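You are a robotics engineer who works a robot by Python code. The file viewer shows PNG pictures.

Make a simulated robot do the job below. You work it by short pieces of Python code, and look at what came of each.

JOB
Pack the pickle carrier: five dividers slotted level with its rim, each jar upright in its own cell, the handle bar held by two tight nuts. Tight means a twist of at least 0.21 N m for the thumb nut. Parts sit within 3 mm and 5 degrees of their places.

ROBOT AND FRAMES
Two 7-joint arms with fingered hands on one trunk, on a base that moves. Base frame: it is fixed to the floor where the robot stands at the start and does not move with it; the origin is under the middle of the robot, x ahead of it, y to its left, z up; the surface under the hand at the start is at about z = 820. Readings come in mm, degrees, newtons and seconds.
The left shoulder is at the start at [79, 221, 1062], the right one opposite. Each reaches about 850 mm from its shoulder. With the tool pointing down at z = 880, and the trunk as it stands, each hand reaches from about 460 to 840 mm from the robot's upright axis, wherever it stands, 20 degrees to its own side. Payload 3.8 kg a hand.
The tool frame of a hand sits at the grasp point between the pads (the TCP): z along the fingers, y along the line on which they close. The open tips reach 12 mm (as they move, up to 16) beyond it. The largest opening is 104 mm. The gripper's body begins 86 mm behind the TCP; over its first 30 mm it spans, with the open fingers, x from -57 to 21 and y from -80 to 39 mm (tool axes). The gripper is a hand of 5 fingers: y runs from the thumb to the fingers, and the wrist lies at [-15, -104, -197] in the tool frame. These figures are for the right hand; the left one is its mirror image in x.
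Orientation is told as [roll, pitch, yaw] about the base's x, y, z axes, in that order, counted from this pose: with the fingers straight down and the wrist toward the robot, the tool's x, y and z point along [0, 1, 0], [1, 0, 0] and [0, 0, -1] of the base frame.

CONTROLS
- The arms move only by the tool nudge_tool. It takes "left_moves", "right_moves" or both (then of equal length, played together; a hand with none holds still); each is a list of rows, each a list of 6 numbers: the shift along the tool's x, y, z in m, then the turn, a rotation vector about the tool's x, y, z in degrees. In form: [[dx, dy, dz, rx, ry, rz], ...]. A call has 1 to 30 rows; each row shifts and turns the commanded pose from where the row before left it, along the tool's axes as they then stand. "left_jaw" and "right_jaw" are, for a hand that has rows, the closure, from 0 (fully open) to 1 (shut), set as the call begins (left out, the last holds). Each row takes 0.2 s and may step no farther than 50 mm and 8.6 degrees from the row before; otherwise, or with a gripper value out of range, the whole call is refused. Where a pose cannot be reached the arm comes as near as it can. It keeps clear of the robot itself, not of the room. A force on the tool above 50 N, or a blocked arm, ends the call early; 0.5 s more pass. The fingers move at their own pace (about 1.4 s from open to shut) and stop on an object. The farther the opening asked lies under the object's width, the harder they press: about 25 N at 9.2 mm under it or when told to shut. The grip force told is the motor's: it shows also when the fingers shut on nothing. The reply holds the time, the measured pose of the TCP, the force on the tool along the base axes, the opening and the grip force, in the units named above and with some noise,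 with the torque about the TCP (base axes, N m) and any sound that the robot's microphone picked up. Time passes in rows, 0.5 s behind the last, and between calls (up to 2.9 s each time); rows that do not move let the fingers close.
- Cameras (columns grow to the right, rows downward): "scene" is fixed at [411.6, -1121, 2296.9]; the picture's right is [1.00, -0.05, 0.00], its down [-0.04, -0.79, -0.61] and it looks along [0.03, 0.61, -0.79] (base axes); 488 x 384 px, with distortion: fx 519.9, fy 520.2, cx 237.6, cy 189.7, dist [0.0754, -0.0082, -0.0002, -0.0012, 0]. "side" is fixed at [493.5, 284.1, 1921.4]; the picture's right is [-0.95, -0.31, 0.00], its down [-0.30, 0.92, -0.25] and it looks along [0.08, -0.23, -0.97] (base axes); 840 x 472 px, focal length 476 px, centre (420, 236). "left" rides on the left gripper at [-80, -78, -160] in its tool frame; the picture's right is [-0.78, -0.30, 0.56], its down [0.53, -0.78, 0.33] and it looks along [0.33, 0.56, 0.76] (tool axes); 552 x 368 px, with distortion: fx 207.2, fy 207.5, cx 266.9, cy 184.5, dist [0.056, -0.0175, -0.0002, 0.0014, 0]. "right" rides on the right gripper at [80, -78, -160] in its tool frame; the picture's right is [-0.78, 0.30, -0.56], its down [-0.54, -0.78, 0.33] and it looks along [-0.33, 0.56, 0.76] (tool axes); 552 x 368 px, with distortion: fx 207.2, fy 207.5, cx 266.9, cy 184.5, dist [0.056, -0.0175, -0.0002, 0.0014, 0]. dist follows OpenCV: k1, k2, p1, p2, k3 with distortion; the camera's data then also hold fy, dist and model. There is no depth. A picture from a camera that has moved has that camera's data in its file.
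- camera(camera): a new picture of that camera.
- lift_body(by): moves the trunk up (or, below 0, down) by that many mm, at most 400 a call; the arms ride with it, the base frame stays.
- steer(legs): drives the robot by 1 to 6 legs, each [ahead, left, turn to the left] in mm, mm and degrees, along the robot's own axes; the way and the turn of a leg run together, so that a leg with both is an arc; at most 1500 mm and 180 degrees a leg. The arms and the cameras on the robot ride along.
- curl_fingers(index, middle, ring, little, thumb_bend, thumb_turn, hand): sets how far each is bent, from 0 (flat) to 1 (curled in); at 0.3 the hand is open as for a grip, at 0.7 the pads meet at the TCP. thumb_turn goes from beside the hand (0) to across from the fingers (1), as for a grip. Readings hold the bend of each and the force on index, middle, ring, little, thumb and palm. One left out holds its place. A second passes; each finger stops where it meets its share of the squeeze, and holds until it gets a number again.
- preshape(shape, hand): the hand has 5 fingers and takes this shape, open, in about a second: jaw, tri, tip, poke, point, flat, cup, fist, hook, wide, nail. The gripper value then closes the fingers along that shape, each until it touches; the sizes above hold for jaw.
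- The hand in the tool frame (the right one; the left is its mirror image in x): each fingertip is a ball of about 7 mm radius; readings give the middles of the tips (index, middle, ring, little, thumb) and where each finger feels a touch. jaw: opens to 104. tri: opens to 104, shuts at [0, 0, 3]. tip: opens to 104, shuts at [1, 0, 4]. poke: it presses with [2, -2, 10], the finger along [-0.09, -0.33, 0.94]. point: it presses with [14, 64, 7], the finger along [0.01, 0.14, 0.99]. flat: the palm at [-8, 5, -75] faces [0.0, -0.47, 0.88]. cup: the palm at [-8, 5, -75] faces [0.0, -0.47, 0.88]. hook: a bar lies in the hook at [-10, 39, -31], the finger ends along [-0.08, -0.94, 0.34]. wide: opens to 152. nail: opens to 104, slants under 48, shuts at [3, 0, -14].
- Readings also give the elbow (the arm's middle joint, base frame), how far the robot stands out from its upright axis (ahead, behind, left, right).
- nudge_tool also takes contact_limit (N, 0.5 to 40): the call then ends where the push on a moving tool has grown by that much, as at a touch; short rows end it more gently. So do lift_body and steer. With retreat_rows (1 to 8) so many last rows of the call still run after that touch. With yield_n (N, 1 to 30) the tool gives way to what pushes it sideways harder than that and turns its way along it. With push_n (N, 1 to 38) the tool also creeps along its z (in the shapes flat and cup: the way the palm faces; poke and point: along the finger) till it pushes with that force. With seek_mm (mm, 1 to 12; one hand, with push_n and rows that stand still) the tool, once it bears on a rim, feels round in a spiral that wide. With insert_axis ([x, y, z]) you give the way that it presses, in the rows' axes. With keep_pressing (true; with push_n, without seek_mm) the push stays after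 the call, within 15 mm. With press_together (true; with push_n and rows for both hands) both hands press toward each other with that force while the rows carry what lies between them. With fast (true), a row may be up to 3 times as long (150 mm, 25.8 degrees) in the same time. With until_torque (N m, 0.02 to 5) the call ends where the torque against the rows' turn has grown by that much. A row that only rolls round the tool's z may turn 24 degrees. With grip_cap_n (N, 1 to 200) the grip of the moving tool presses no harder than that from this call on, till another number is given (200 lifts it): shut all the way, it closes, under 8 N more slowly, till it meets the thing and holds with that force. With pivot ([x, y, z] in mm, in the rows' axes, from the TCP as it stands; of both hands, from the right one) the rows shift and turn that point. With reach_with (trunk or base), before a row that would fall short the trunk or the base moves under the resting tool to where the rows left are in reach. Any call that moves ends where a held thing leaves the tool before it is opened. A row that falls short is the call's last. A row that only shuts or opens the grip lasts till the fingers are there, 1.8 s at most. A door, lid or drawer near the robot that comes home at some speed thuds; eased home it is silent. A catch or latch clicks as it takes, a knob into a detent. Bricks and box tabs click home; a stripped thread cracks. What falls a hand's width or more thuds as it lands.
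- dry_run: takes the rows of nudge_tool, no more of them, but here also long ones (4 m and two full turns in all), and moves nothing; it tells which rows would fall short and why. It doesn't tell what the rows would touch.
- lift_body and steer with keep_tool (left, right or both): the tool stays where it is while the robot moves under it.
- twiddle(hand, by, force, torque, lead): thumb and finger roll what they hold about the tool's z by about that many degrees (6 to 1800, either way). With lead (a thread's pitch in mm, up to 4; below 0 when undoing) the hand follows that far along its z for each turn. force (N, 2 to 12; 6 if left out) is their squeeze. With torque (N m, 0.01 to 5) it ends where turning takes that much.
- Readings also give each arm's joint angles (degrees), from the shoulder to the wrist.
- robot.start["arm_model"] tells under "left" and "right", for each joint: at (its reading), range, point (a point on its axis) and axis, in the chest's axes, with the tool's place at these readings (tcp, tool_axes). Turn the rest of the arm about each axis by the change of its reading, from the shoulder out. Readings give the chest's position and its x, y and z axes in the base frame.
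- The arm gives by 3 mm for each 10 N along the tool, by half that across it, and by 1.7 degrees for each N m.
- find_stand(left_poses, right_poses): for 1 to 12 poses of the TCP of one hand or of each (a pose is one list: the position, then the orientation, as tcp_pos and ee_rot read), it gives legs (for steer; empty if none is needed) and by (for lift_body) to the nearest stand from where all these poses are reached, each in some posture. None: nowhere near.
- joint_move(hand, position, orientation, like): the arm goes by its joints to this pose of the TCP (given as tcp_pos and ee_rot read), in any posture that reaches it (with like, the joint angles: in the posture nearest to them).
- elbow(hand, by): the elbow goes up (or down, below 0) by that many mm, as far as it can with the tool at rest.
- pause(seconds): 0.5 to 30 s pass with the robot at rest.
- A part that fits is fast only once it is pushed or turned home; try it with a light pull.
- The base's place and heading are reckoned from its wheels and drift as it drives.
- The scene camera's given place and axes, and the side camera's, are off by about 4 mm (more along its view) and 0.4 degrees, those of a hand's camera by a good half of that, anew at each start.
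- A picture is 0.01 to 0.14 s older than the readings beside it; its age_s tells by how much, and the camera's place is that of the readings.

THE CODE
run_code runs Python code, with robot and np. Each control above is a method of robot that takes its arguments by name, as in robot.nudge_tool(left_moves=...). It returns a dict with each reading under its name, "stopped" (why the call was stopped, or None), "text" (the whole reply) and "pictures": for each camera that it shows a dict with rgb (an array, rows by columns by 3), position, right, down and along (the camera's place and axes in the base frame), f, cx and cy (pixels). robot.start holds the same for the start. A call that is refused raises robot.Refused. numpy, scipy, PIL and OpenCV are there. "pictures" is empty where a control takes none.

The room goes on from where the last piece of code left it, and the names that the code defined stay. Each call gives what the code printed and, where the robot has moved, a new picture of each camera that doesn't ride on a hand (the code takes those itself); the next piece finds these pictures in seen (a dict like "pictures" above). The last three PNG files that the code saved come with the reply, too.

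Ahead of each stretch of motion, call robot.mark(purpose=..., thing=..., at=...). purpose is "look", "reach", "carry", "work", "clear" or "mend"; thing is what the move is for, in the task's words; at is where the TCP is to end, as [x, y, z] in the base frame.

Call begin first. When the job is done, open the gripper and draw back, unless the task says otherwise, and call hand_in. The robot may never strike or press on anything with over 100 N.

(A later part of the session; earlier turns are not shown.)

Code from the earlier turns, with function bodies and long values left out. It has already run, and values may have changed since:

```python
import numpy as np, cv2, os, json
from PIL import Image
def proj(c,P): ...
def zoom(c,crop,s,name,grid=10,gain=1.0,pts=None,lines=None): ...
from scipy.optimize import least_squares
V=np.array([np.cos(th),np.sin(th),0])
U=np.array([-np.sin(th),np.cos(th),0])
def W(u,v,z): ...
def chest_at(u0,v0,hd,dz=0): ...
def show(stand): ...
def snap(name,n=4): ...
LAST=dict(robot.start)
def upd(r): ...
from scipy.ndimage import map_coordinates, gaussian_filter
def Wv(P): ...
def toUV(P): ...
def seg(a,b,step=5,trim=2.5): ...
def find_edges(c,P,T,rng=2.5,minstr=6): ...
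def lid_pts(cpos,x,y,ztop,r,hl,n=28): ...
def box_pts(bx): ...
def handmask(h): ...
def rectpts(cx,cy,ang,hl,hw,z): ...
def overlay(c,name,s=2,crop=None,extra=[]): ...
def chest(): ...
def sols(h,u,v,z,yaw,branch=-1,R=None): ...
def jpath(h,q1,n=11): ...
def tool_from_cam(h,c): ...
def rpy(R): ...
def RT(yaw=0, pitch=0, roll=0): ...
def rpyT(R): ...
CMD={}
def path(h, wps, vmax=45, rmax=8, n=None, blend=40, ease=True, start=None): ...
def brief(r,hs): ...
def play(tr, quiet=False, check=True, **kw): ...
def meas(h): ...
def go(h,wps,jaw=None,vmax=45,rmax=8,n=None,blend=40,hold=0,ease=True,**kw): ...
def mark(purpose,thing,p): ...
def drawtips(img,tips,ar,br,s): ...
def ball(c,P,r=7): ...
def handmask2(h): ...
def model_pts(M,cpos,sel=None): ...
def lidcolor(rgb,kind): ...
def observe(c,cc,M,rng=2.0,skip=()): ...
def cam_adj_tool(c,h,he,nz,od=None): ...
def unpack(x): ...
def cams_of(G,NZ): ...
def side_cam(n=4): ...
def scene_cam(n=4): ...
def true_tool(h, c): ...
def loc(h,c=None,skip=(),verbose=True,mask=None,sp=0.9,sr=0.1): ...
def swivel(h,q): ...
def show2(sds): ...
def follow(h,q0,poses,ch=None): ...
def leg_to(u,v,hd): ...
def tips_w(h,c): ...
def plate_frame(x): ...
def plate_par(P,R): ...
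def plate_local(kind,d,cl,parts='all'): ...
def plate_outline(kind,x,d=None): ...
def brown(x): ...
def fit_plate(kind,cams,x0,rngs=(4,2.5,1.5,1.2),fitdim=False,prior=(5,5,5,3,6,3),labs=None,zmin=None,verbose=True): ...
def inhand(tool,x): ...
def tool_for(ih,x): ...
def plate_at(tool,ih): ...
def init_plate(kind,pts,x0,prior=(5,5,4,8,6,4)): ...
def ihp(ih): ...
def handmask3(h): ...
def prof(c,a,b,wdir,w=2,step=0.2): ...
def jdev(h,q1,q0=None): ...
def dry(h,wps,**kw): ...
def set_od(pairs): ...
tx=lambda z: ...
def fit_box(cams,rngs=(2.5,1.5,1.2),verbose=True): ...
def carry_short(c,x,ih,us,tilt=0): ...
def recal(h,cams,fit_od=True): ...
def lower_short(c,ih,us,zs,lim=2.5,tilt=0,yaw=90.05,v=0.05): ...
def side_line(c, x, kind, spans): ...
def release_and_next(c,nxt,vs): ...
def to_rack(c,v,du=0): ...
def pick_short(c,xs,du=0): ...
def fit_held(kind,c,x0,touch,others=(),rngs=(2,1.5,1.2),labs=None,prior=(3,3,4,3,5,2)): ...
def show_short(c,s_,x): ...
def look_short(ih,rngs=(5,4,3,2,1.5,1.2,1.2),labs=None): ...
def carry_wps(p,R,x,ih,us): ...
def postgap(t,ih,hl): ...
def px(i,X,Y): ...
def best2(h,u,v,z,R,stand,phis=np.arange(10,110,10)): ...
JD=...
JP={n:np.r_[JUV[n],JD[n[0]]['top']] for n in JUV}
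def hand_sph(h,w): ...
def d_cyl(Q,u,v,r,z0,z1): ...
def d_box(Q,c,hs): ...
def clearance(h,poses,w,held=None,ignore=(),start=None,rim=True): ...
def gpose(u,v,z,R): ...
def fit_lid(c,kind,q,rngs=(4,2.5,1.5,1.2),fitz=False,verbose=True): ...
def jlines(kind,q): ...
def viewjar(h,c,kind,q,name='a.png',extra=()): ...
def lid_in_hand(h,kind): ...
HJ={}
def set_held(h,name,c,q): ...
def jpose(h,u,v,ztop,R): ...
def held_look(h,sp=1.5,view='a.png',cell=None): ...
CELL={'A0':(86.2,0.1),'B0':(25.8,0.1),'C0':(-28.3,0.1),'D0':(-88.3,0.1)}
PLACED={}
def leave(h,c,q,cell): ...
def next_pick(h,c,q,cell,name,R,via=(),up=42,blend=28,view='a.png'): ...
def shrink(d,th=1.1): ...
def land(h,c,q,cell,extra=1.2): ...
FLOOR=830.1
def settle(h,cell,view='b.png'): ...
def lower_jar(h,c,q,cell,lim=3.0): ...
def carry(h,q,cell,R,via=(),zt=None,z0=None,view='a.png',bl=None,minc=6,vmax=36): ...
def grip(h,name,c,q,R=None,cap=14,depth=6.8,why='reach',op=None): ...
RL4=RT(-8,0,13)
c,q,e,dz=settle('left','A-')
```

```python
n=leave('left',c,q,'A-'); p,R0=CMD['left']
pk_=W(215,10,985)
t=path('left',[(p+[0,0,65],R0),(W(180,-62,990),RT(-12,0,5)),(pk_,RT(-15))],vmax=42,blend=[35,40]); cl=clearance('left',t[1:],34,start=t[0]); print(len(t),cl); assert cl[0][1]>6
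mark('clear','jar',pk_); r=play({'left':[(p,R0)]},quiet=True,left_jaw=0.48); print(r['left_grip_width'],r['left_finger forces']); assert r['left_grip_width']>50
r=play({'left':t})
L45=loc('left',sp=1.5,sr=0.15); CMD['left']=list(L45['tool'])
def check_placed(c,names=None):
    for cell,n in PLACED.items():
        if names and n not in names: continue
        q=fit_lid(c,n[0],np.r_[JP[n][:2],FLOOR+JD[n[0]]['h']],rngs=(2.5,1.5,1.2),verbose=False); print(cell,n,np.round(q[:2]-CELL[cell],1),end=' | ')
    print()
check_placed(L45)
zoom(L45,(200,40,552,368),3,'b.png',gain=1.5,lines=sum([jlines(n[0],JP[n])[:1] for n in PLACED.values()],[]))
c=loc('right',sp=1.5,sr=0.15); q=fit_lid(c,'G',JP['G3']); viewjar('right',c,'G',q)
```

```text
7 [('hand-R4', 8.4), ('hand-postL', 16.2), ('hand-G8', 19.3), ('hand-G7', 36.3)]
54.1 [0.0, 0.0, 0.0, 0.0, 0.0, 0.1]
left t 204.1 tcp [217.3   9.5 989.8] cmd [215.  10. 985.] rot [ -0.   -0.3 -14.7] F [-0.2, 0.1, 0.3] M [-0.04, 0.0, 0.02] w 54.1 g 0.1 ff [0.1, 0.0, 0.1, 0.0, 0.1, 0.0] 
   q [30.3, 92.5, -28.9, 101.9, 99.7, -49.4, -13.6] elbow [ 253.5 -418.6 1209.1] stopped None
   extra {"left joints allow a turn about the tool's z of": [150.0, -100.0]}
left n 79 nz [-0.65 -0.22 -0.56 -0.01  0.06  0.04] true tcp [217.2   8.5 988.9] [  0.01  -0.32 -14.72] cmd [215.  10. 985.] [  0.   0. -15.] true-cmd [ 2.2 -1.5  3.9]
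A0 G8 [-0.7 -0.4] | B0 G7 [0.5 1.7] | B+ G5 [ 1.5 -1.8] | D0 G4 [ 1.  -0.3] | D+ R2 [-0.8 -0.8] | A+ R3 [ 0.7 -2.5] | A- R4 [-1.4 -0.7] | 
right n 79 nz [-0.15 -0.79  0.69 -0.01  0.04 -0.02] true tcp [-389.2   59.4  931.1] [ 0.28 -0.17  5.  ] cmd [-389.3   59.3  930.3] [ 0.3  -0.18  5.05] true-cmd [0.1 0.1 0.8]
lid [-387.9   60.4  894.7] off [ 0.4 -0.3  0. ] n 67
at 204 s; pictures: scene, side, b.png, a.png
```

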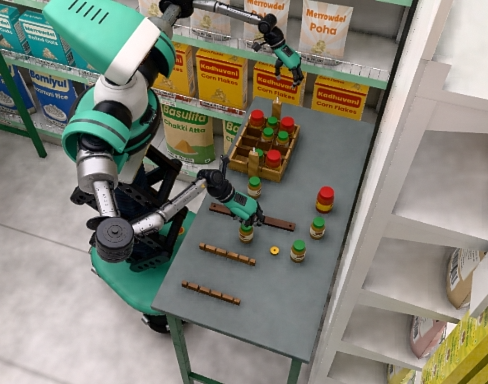

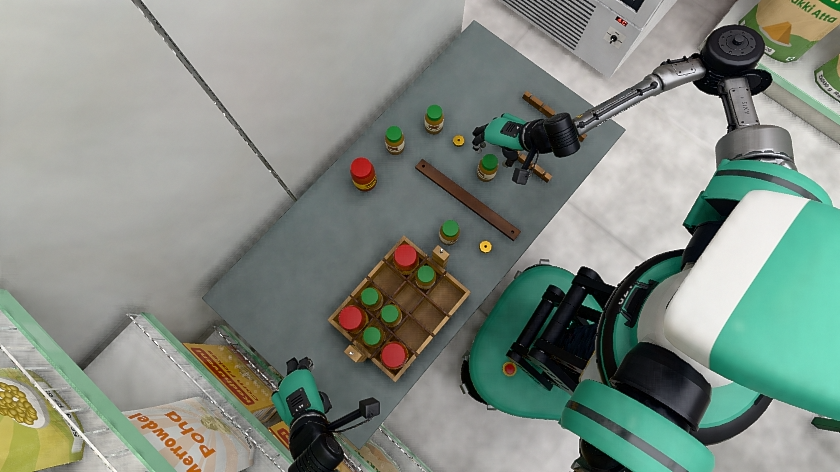

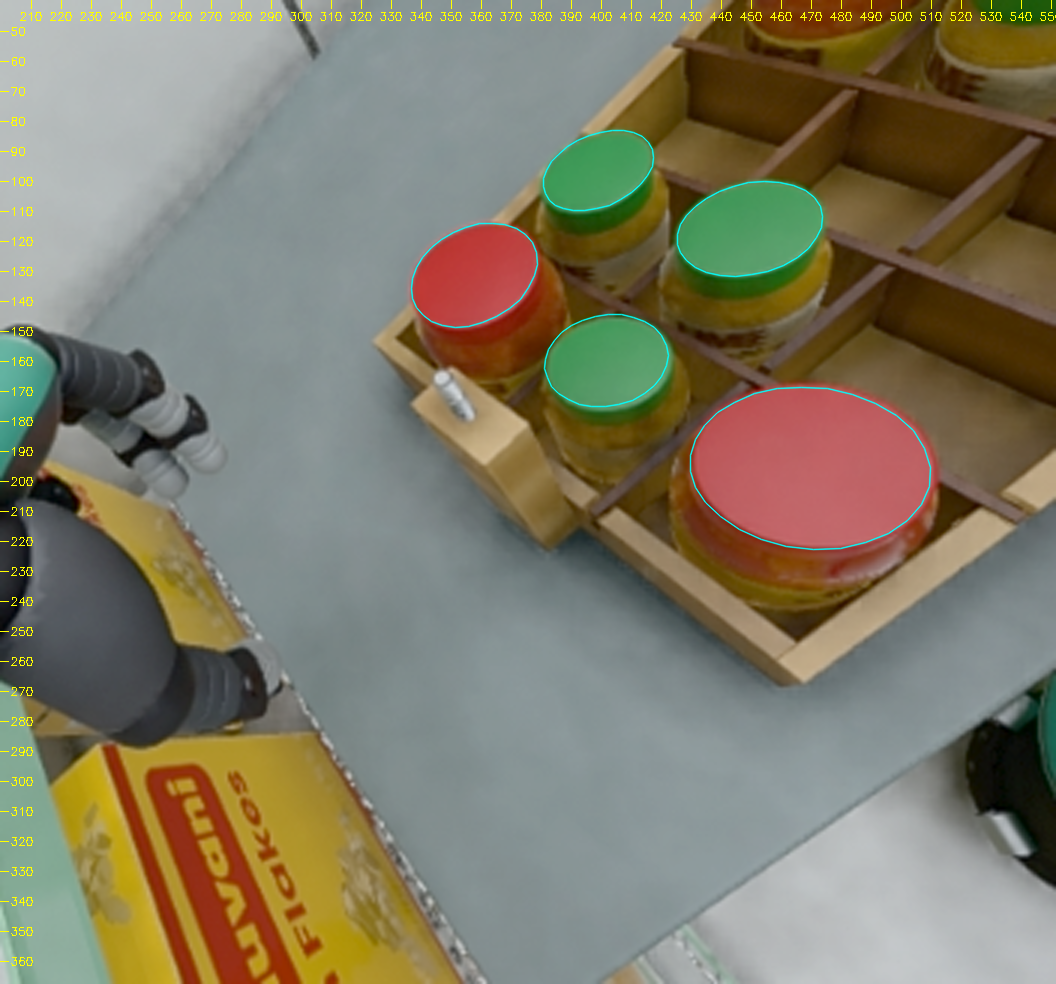

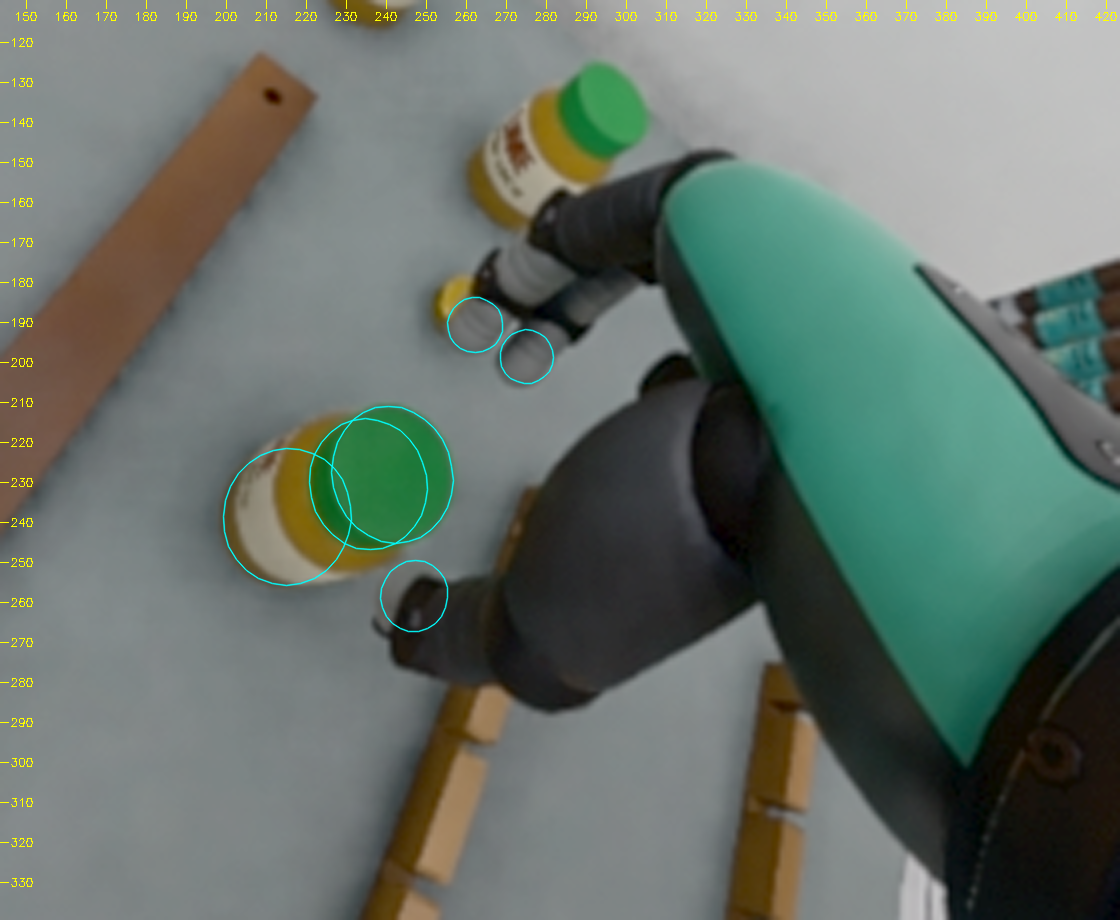

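```python
print(dry('right',[gpose(-388,60,888,RT(5)),gpose(-388,60,990,RT(5)),gpose(-136,60,997,RT(12)),gpose(-28,0,997,RT(18)),gpose(-28,0,898,RT(18))]))
c,q=grip('right','G3',c,q,cap=14)
c,q=carry('right',q,'C0',RT(18),z0=975,via=[jpose('right',-245,66,1002,RT(9)),jpose('right',-120,62,1006,RT(14))],zt=1004,bl=[45,40,30,22],vmax=40)
```

```text
(14, 'every row is in reach')
grip G3 w 29.8 g 11.4 ff [5.4, 4.9, 0.1, 0.1, 9.7, 0.0] F [0.3, -0.5, -0.8] [0.07, -0.02, -0.06] touch [[7.1, 17.1, 4.7], [-6.4, 16.6, 5.4], None, None, [1.1, -18.8, 3.0]] None
lid [-387.7   57.5  894.7] off [ 0.3 -2.9  0. ] n 50
lid top in tool [ 1.8 -1.3 -4.1] tip r [23.4 23.7 22.5] tip z [-7.4 -8.7 -7.2]
15 [('jar-rim', 9.0), ('jar-G7', 10.7), ('jar-R2', 12.8), ('jar-G4', 15.8)]
placed [('hand-G7', 17.2), ('hand-G5', 17.2), ('hand-R2', 23.0), ('hand-G4', 27.1)]
t 211.1 None elbow [-407.8  -80.3 1151.2] q [ 86.  -2. -89.  88.  44. -84.  81.] ff [7.4, 5.9, 0.1, 0.0, 12.5, 0.0]
held G3 pred [-26.3   0.7 954.8] seen [-26.    0.4 954.8] lean [0.4 0.3] true-cmd [ 2.   0.6 -0.4] w 28.4 F [1.0, 0.8, -1.4]
at 211 s; pictures: scene, side, a.png
```

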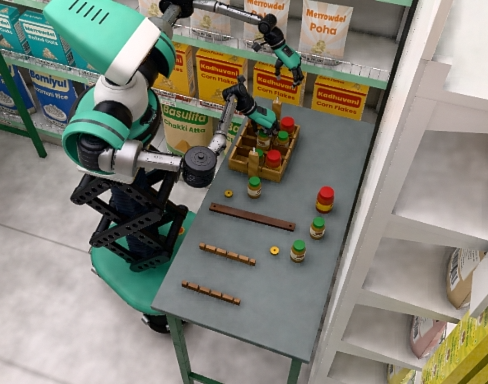

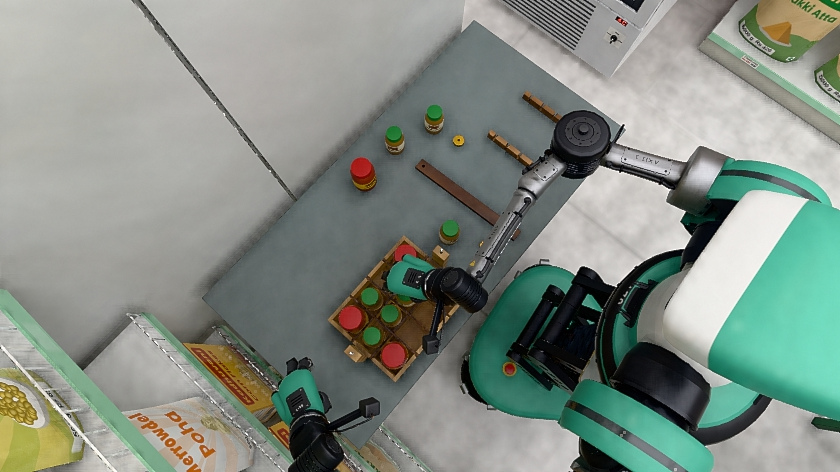

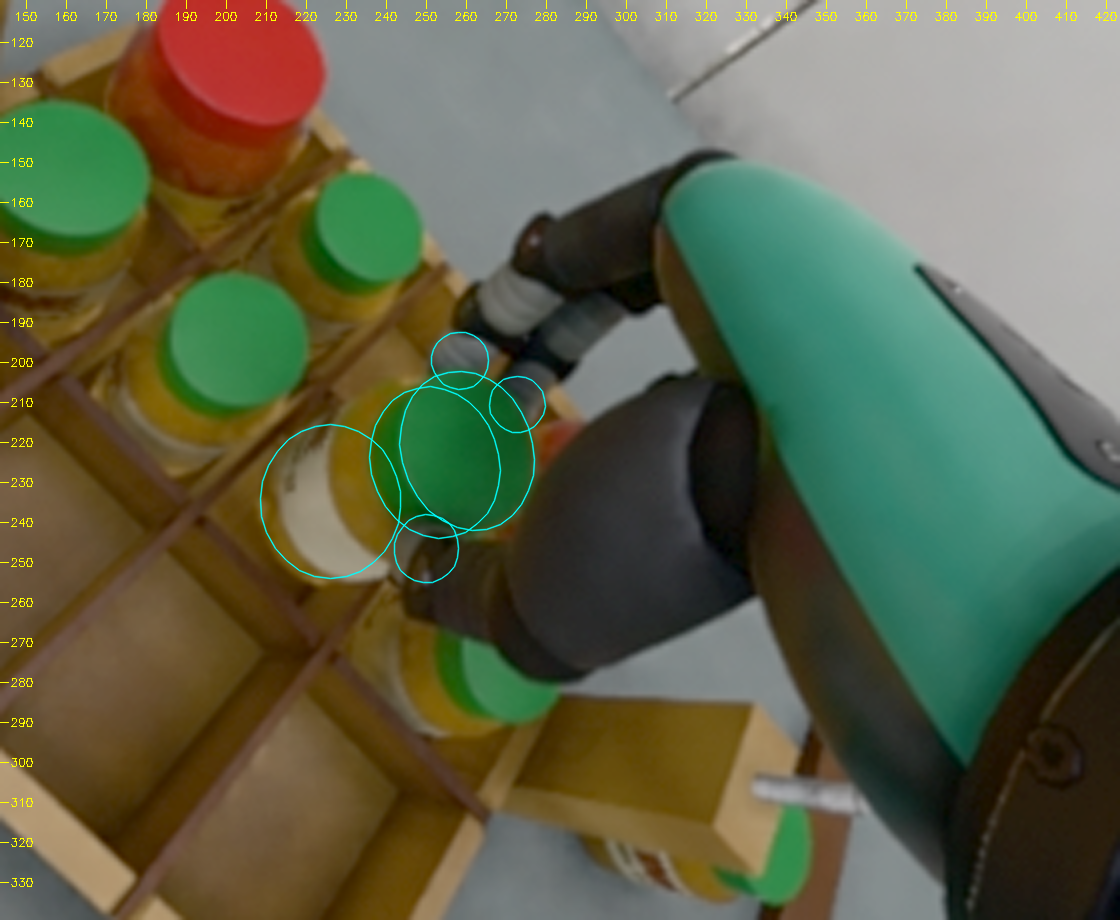

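```python
r=lower_jar('right',c,q+[0,-0.7,0],'C0')
c,q,e,dz=settle('right','C0')
```

```text
corr [ -2.3   0.4 -50. ]
t 214.6 F [-0.3, -0.5, 0.4] stopped stopped in row 9 (right hand): the force on the tool changed by as much as was asked; the commanded pose now lies on the row's line, as far along as the tool got elbow [-406.5  -86.7 1120.1]
held G3 pred [-28.3   0.9 905.4] seen [-28.    0.4 905.4] lean [0.4 0.3] true-cmd [1.3 0.2 0.4] w 27.6 F [-0.3, -0.5, 0.4]
cell C0 err [0.3 0.3] dz 0.6
at 215 s; pictures: scene, side, b.png
```

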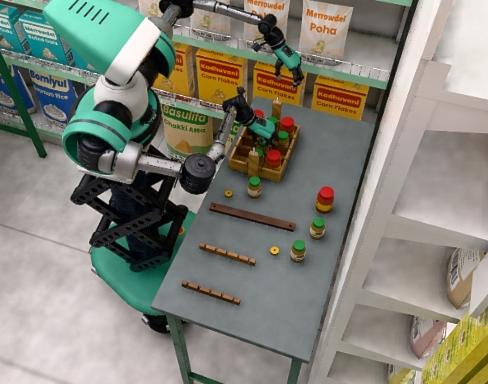

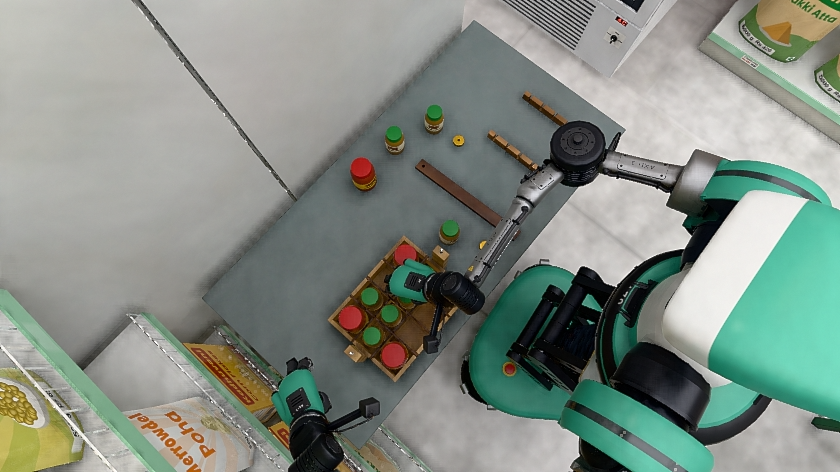

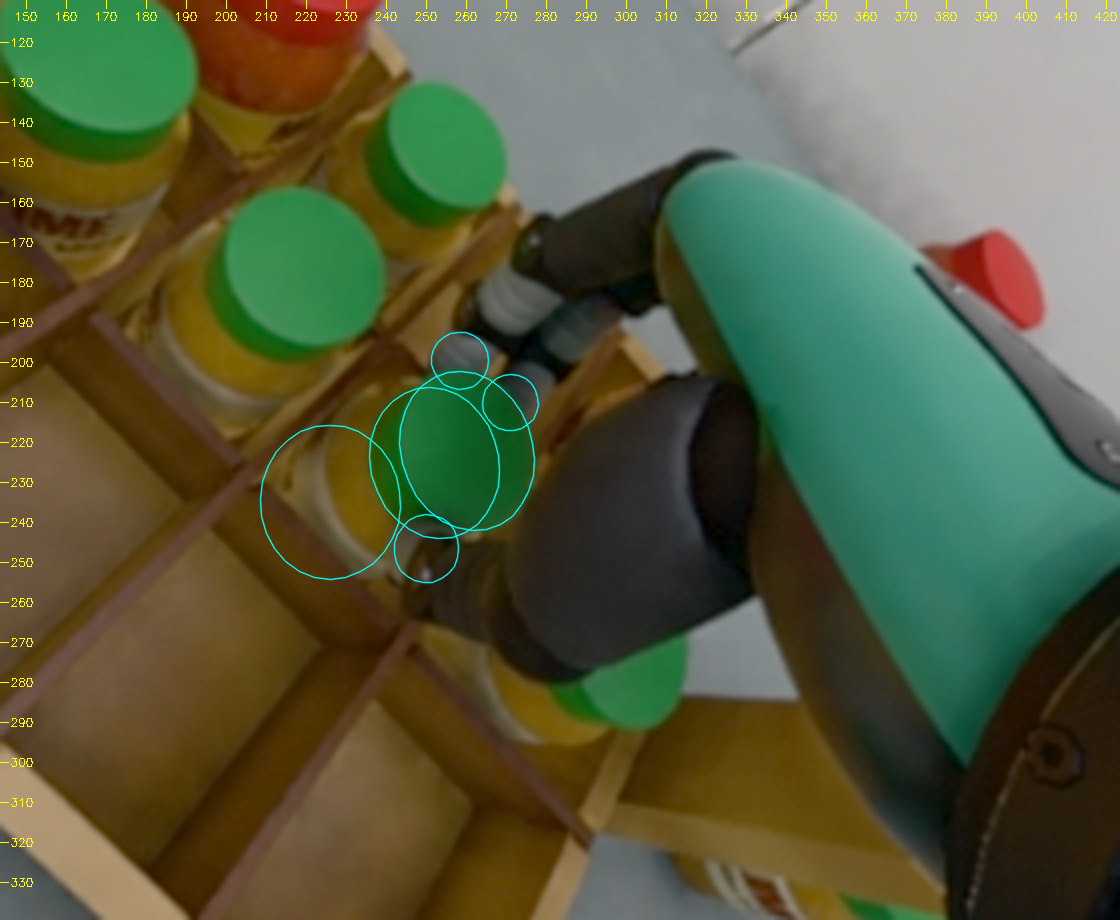

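```python
c,q=next_pick('right',c,q,'C0','G6',RT(15),via=[(W(-95,62,985),RT(17)),(W(-180,62,985),RT(15))],up=65,blend=35)
```

```text
9 [('hand-G3', 9.6), ('hand-G6', 14.6), ('hand-postR', 19.8), ('hand-G7', 23.7)] first [-29.7   2.7 921.6]
open 44.2 [0.1, 0.0, 0.1, 0.0, 0.1, 0.0] [-1.0, 0.5, -0.6]
t 218.4 None elbow [-577.9  -96.3 1118.8] q [ 78.  32. -88. 116.  37. -82.  79.]
right n 75 nz [-0.65  0.34  0.59 -0.06  0.13  0.13] true tcp [-206.4   26.7  917. ] [ 0.03 -0.1  14.88] cmd [-205.    27.1  916. ] [ 0.  0. 15.] true-cmd [-1.4 -0.4  1. ]
lid [-204.9   26.9  894.7] off [ 0.1 -0.2  0. ] n 67
at 218 s; pictures: scene, side, a.png
```

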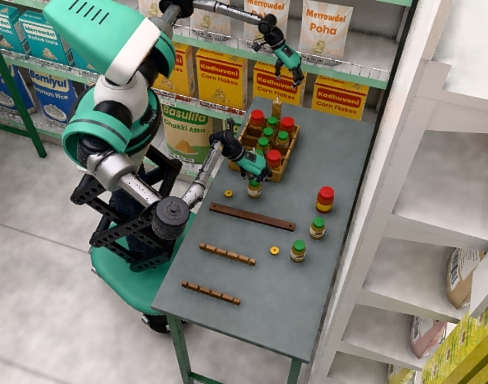

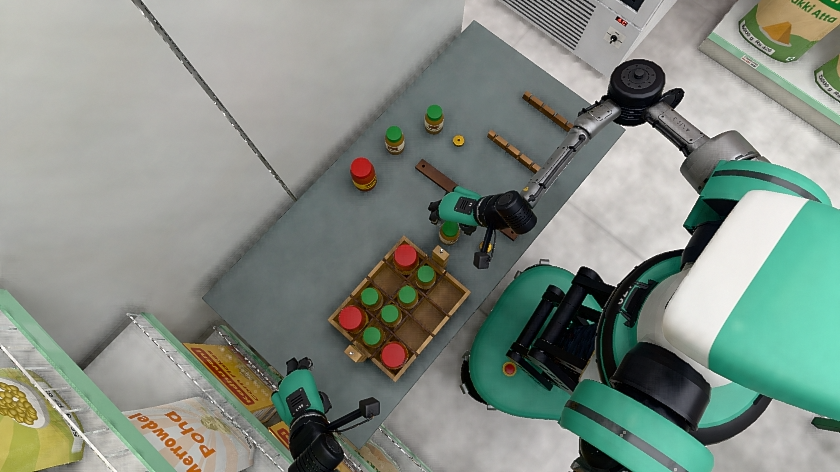

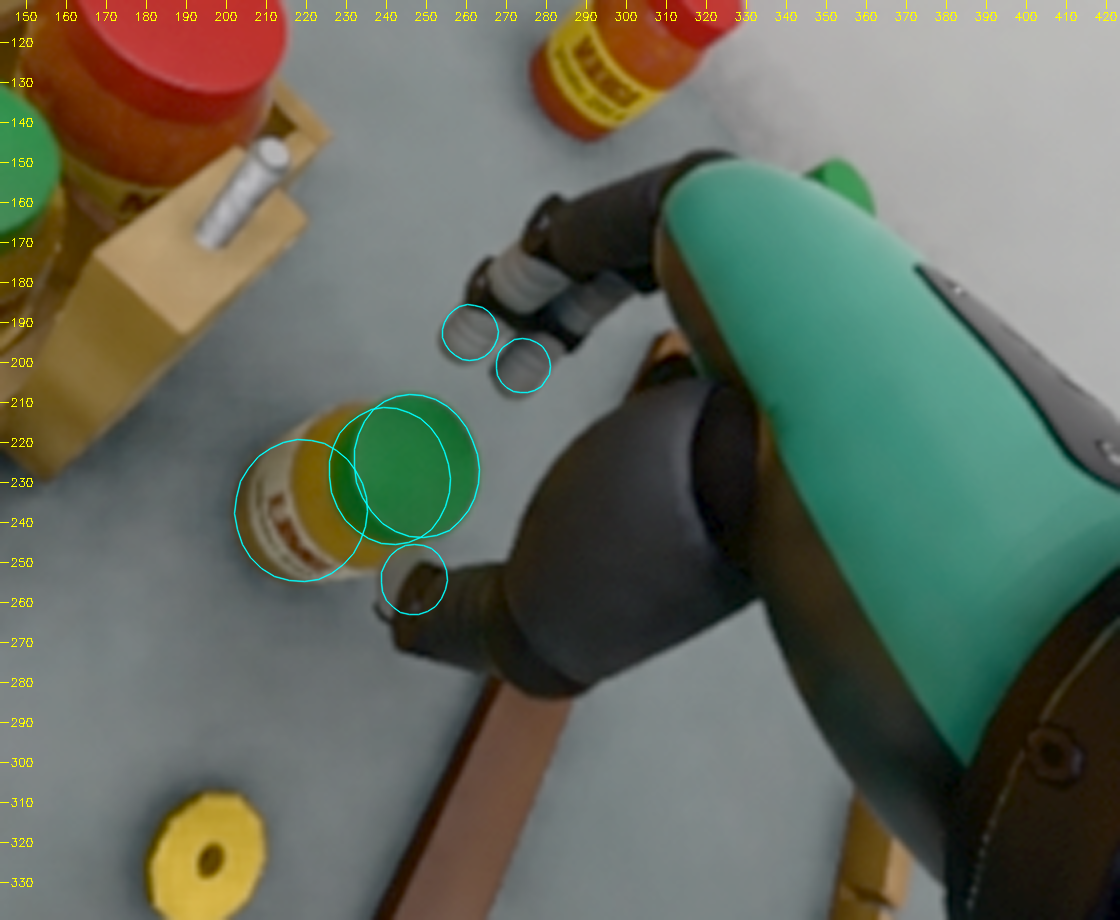

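```python
R50=c
print(dry('right',[gpose(-205,27,888,RT(15)),gpose(-205,27,960,RT(15)),gpose(-190,-62,978,RT(20)),gpose(26,-60,978,RT(30)),gpose(26,-60,898,RT(30))]))
c,q=grip('right','G6',c,q,cap=14); R51=c
c,q=carry('right',q,'B-',RT(30),z0=960,via=[jpose('right',-188,-64,982,RT(20))],zt=984,bl=[35,45,22],vmax=40)
```

```text
(11, 'every row is in reach')
grip G6 w 28.6 g 14.3 ff [6.6, 5.4, 0.0, 0.1, 12.4, 0.0] F [-1.2, -0.5, -0.2] [0.09, 0.01, -0.12] touch [[8.1, 15.5, 3.8], [-7.3, 14.6, 4.4], None, None, [-0.2, -18.9, 2.9]] None
lid [-205.6   23.4  894.7] off [-0.8 -3.5  0. ] n 54
lid top in tool [ 1.5 -1.6 -2.8] tip r [23.4 23.2 22.5] tip z [-6.8 -6.9 -5.3]
12 [('jar-rim', 9.0), ('jar-R4', 10.3), ('jar-G7', 18.2), ('hand-postR', 19.0)]
placed [('hand-G7', 4.0), ('hand-R4', 9.7), ('hand-G8', 19.3), ('hand-G3', 36.1)]
t 224.4 None elbow [-363.   -95.3 1146.7] q [ 85. -11. -90.  87.  44. -82.  76.] ff [8.7, 4.3, 0.0, 0.1, 11.8, 0.1]
held G6 pred [ 27.3 -61.1 956.3] seen [ 28.6 -62.4 956.3] lean [ 0.  -0.1] true-cmd [ 1.5 -1.   1.2] w 28.1 F [-0.9, -0.1, -0.7]
at 224 s; pictures: scene, side, a.png
```

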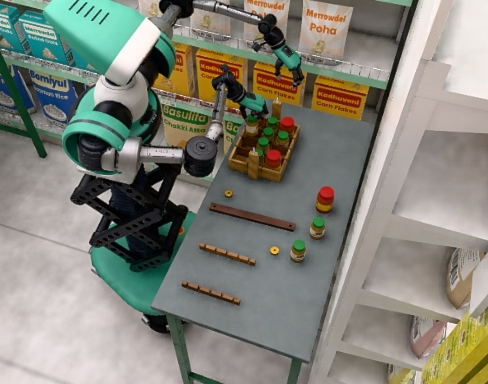

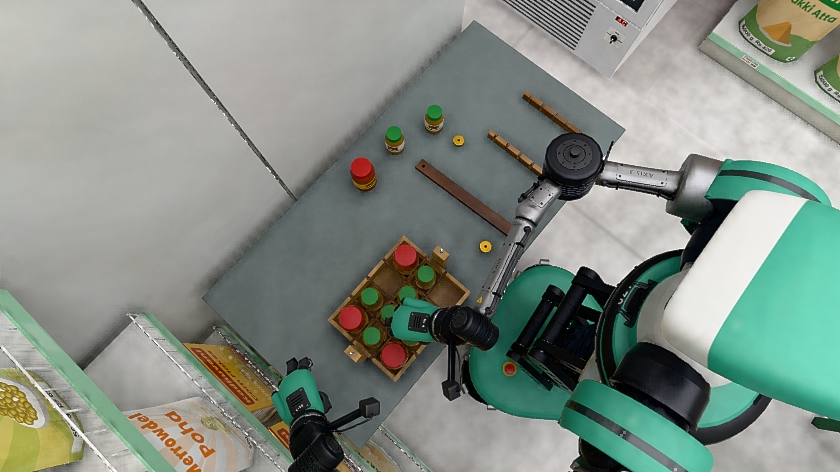

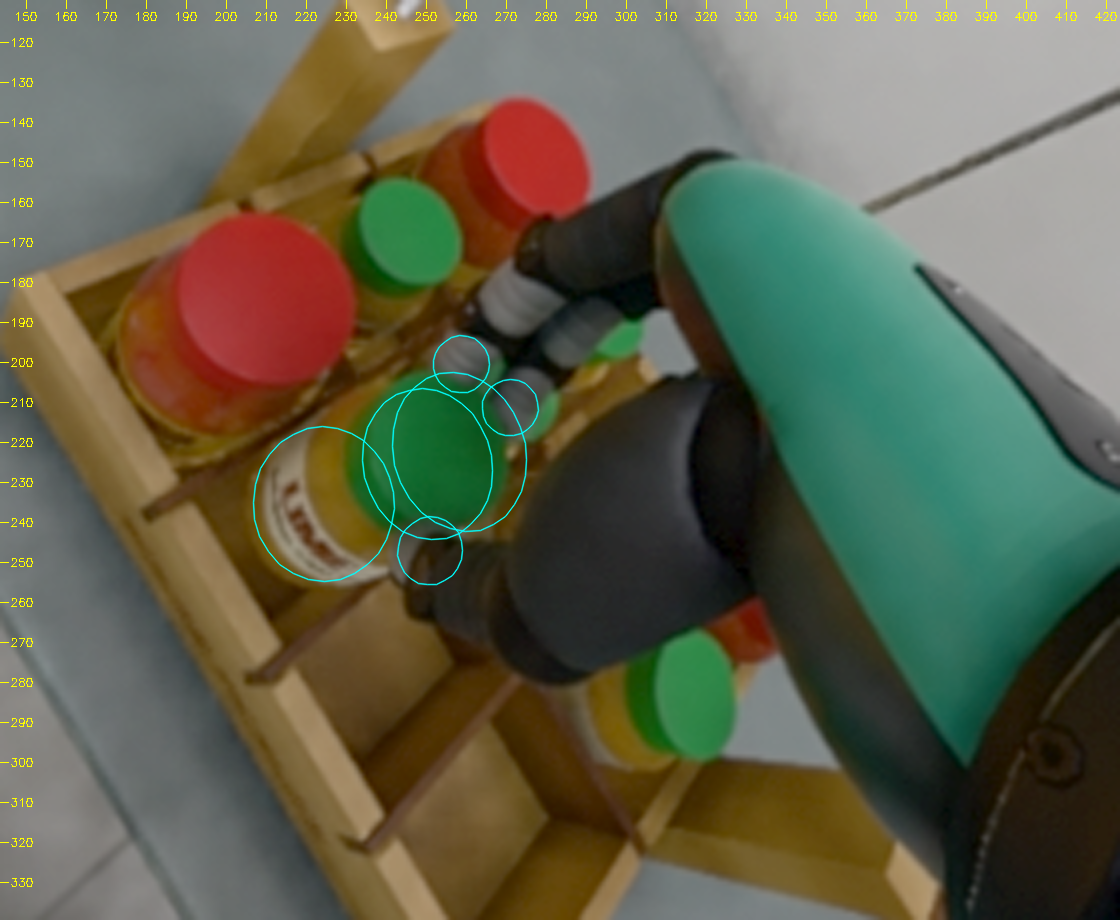

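```python
c=loc('right',sp=1.5,sr=0.15); p,R=c['tool']
qa=fit_lid(c,'G',q+[3,-2,0],rngs=(5,4,2.5,1.5,1.2),fitz=True); qb=fit_lid(c,'G',qa,rngs=(2,1.2),fitz=True)
print(np.round(R.T@(W(*qb)-p),1),HJ['right']['top'],LAST['right_fingertips'],LAST['right_touch'])
a=zoom(c,(195,170,305,280),6,None,gain=1.8,lines=jlines('G',qb)); b=zoom(c,(195,170,305,280),6,None,gain=1.8); b0=zoom(R51,(195,170,305,280),6,None,gain=1.8)
Image.fromarray(np.vstack([np.hstack([a,b]),np.hstack([b0,b0*0])])).save('a.png')
Lx=loc('left',sp=1.5,sr=0.15); zoom(Lx,(400,20,552,220),5,'b.png',gain=1.6,lines=jlines('G',qb))
```

```text
right n 81 nz [-0.26  0.32 -0.13 -0.01  0.02  0.05] true tcp [ 26.7 -58.9 953.5] [-0.04 -0.2  30.03] cmd [ 25.3 -58.  952.3] [ 0.  0. 30.] true-cmd [ 1.4 -1.   1.2]
lid [ 31.1 -65.  954.1] off [-0.4 -0.6 -2.2] n 57
lid [ 31.  -64.5 953.1] off [-0.2  0.5 -1. ] n 56
[ 6.5 -2.7  0.4] [ 1.54078512 -1.57818435 -2.76641454] [[7.9, 21.0, 4.7], [-8.2, 17.4, 3.6], [-25.1, -6.1, -66.8], [-37.6, -4.9, -71.0], [0.1, -24.0, 2.5]] [[8.2, 16.3, 4.2], [-5.5, 12.5, 5.0], None, None, [1.8, -18.7, 3.3]]
left n 73 nz [-0.6  -0.08 -0.17  0.01  0.04 -0.06] true tcp [217.7   8.8 987.9] [  0.01  -0.34 -14.67] cmd [217.2   8.5 988.9] [  0.01  -0.32 -14.72] true-cmd [ 0.5  0.2 -1. ]
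at 224 s; pictures: a.png, b.png
```

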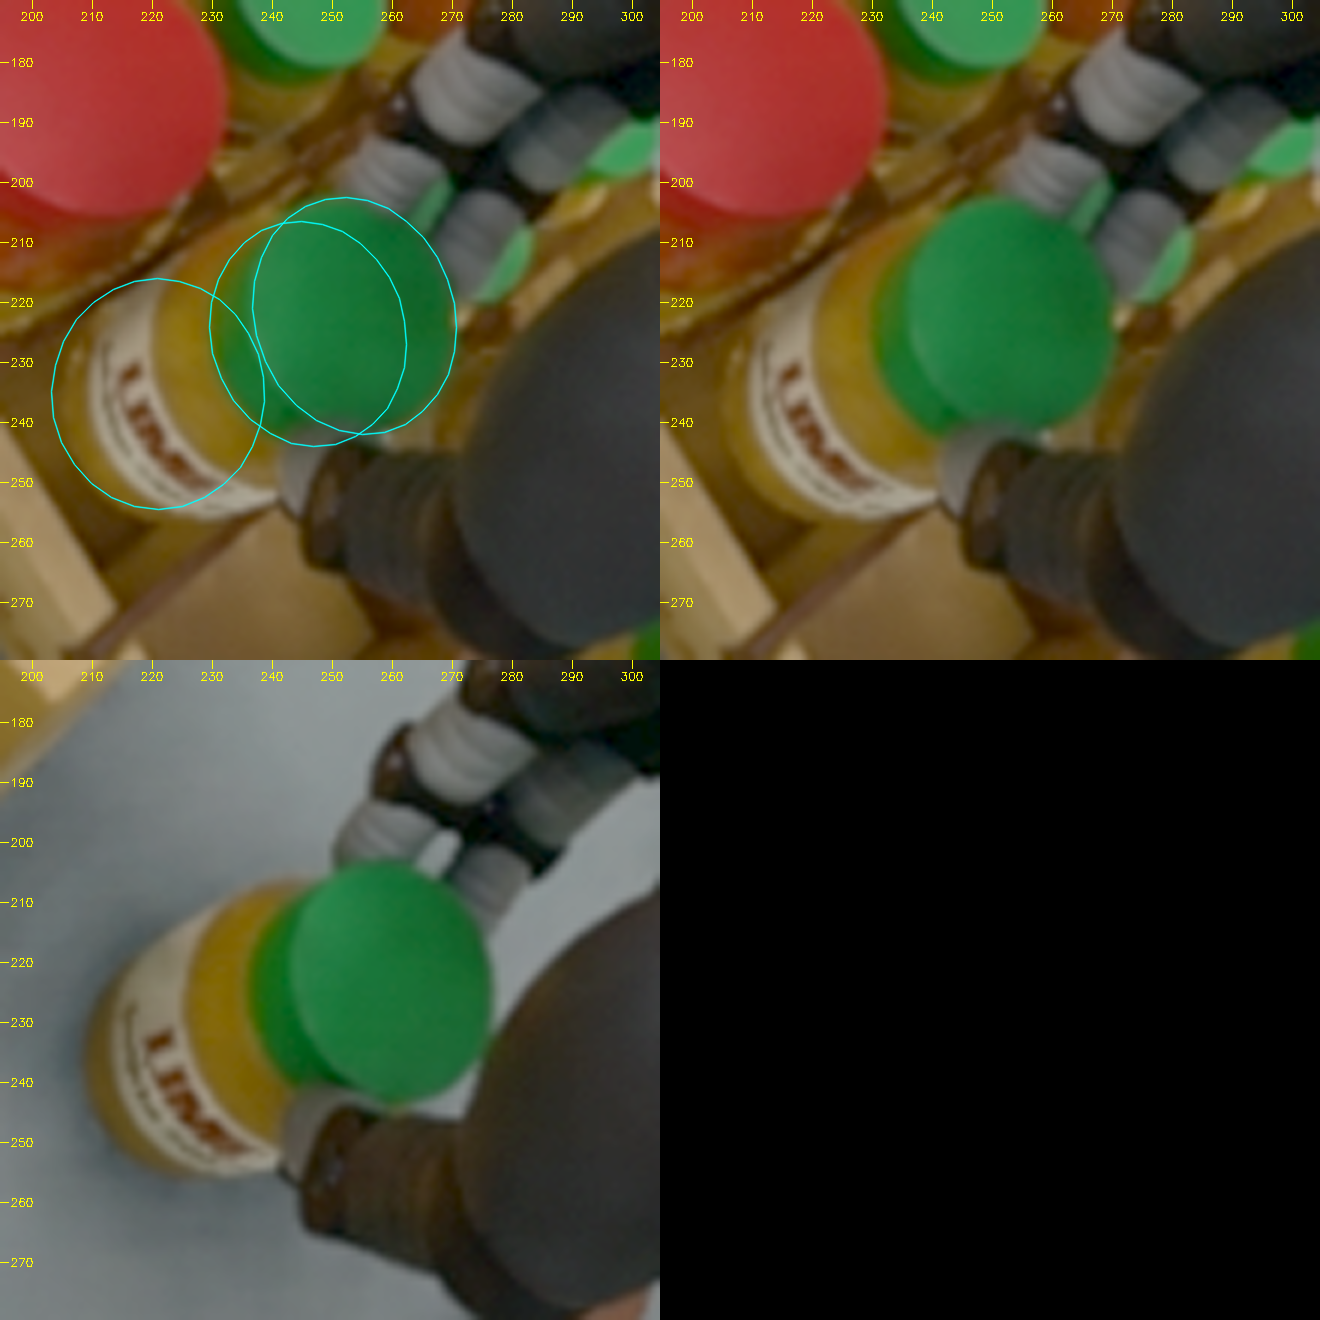

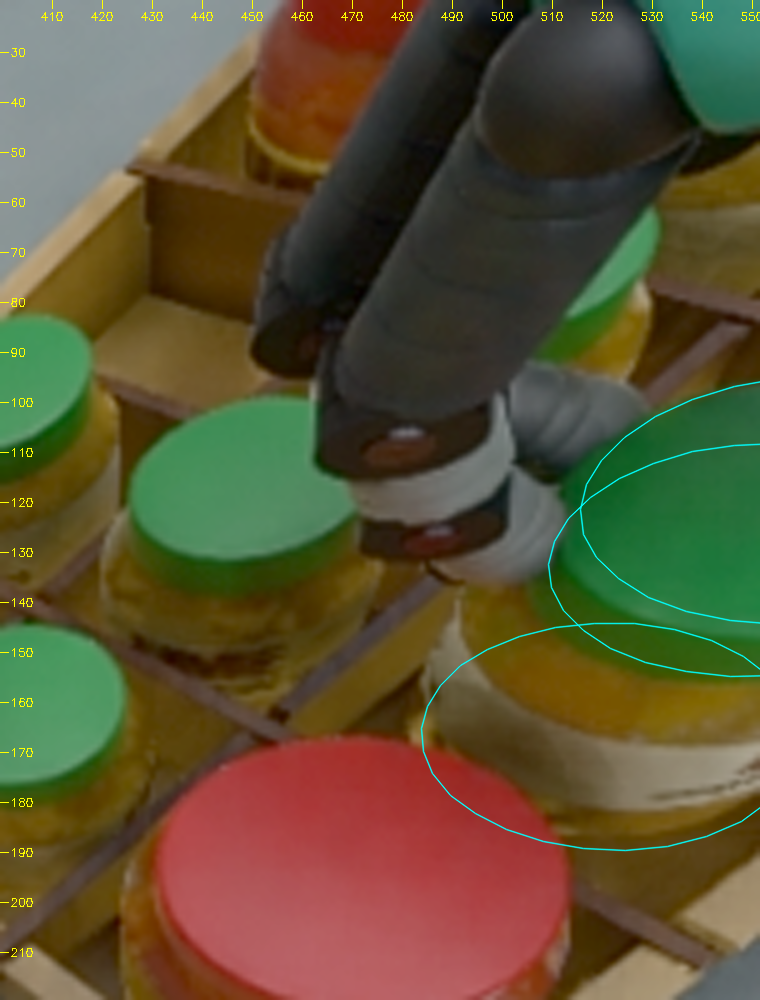

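```python
def fit_jar2(cams,kind,q0,rngs=(5,4,3,2,1.5,1.2)):
    d=JD[kind]; x=W(*q0); x0=x.copy()
    for rng in rngs:
        obs=[]
        for c in cams:
            cc=dict(c); cc.pop('mask',None); f32=gaussian_filter(c['rgb'].astype(np.float32),(0.5,0.5,0)); cc['f32']=f32; H,Wd=f32.shape[:2]
            smp=lambda q:f32[np.clip(np.round(q[:,1]).astype(int),0,H-1),np.clip(np.round(q[:,0]).astype(int),0,Wd-1)]
            P,T,f=lid_pts(c['position'],x[0],x[1],x[2],d['rl'],14.5,n=72); P=P.copy(); P[f>0,2]-=14.5
            e,n,ok,s=find_edges(cc,P,T,rng); ok&=np.abs(f)>0.12; ok&=lidcolor(smp(e+1.8*n),kind)!=lidcolor(smp(e-1.8*n),kind); obs.append((c,P[ok],e[ok],n[ok]))
        def fr(y):
            r=np.concatenate([np.einsum('ij,ij->i',proj(c,P+(y-x))-e,n)/0.3 for c,P,e,n in obs]); return np.r_[np.sign(r)*np.sqrt(np.log1p(r*r))*.7,(y-x0)/5]
        x=least_squares(fr,x).x
    print([len(o[1]) for o in obs]); return toUV(x)[0]
qc=fit_jar2([c,Lx],'G',qb+[0,1,-0.5]); print(qc,np.round(R.T@(W(*qc)-p),1),np.round(toUV(tips_w('right',c))[[0,1,4]]-qc,1))
a=zoom(c,(195,170,305,280),6,None,gain=1.8,lines=jlines('G',qc)); b=zoom(Lx,(442,85,552,195),6,None,gain=1.8,lines=jlines('G',qc)+[ball(Lx,t) for t in tips_w('right',c)[[0,1]]])
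Image.fromarray(np.hstack([a,b])).save('a.png')
```

```text
[53, 25]
[ 30.49123488 -62.09511699 948.60638336] [ 4.9 -0.9  4.9] [[ 13.6  17.4   0.3]
 [ -2.2  22.3   1.4]
 [-15.7 -17.7   2.3]]
at 224 s; pictures: a.png
```

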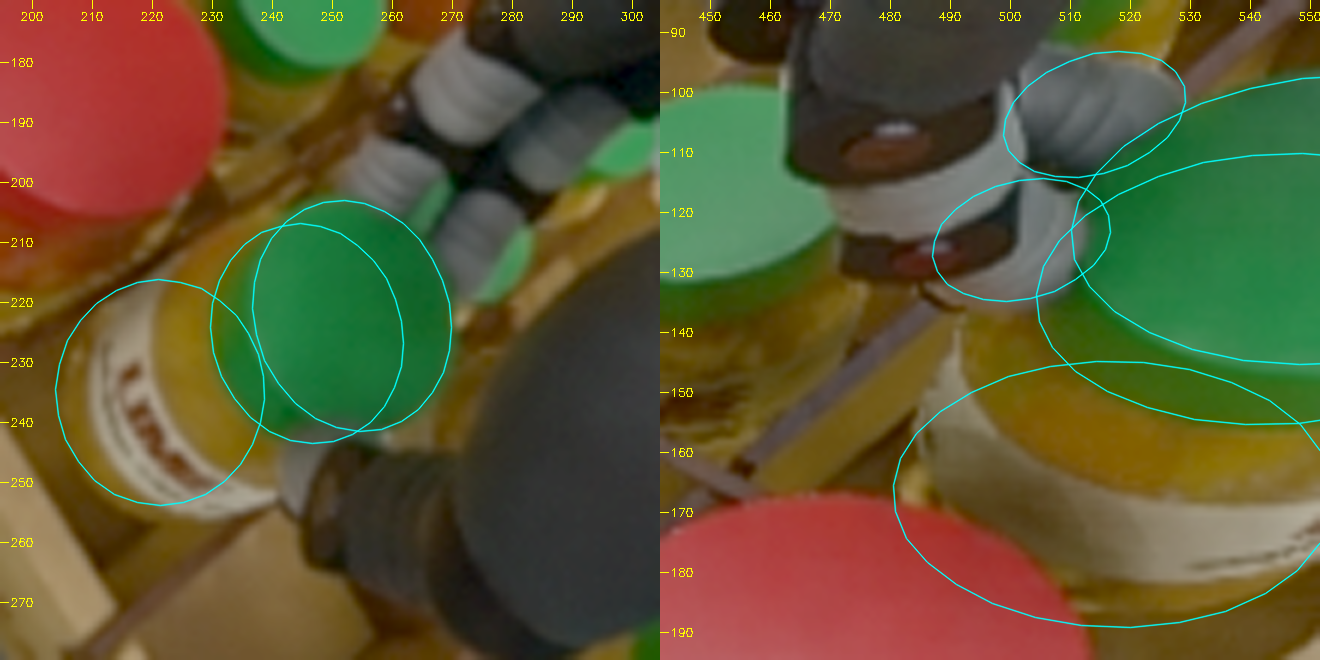

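```python
CMD['right']=list(c['tool']); p0,R=CMD['right']; d=-2.7*U+1.1*V
HJ['right']['top']=R.T@(W(30.5,-62.3,949.5)-p0)
mark('carry','jar',p0+d+[0,0,-45])
r=play({'right':[(p0+d*0.9+[0,0,-0.5],R),(p0+d+[0,0,-8],R),(p0+d+[0,0,-23],R),(p0+d+[0,0,-35],R),(p0+d+[0,0,-40],R)]})
c,q=held_look('right'); print(r['right_fingertips'])
```

```text
right t 225.9 tcp [ 22.6 -57.8 911.4] cmd [ 24.  -57.8 913.5] rot [-0.3 -0.2 30. ] F [0.4, -0.1, -1.8] M [0.0, 0.03, 0.01] w 26.7 g 14.4 ff [9.2, 3.6, 0.1, 0.0, 12.2, 0.1] 
   q [80.7, -10.3, -93.1, 85.2, 39.7, -78.4, 76.9] elbow [-365.4 -101.  1124.6] stopped None
   extra {'right_touch': [[8.0, 17.0, 4.1], [-6.0, 11.6, 4.1], None, None, [0.5, -17.7, 3.0]], "right joints allow a turn about the tool's z of": [30.0, -110.0]}
held G6 pred [ 29.2 -60.9 906.8] seen [ 28.7 -61.  906.8] lean [ 0.1 -0.1] true-cmd [ 1.4  0.3 -2.7] w 26.7 F [0.4, -0.1, -1.8]
[[7.9, 21.0, 4.7], [-9.1, 15.9, 4.0], [-25.1, -6.1, -66.8], [-37.6, -4.9, -71.0], [-0.5, -23.0, 3.7]]
at 226 s; pictures: scene, side, a.png
```

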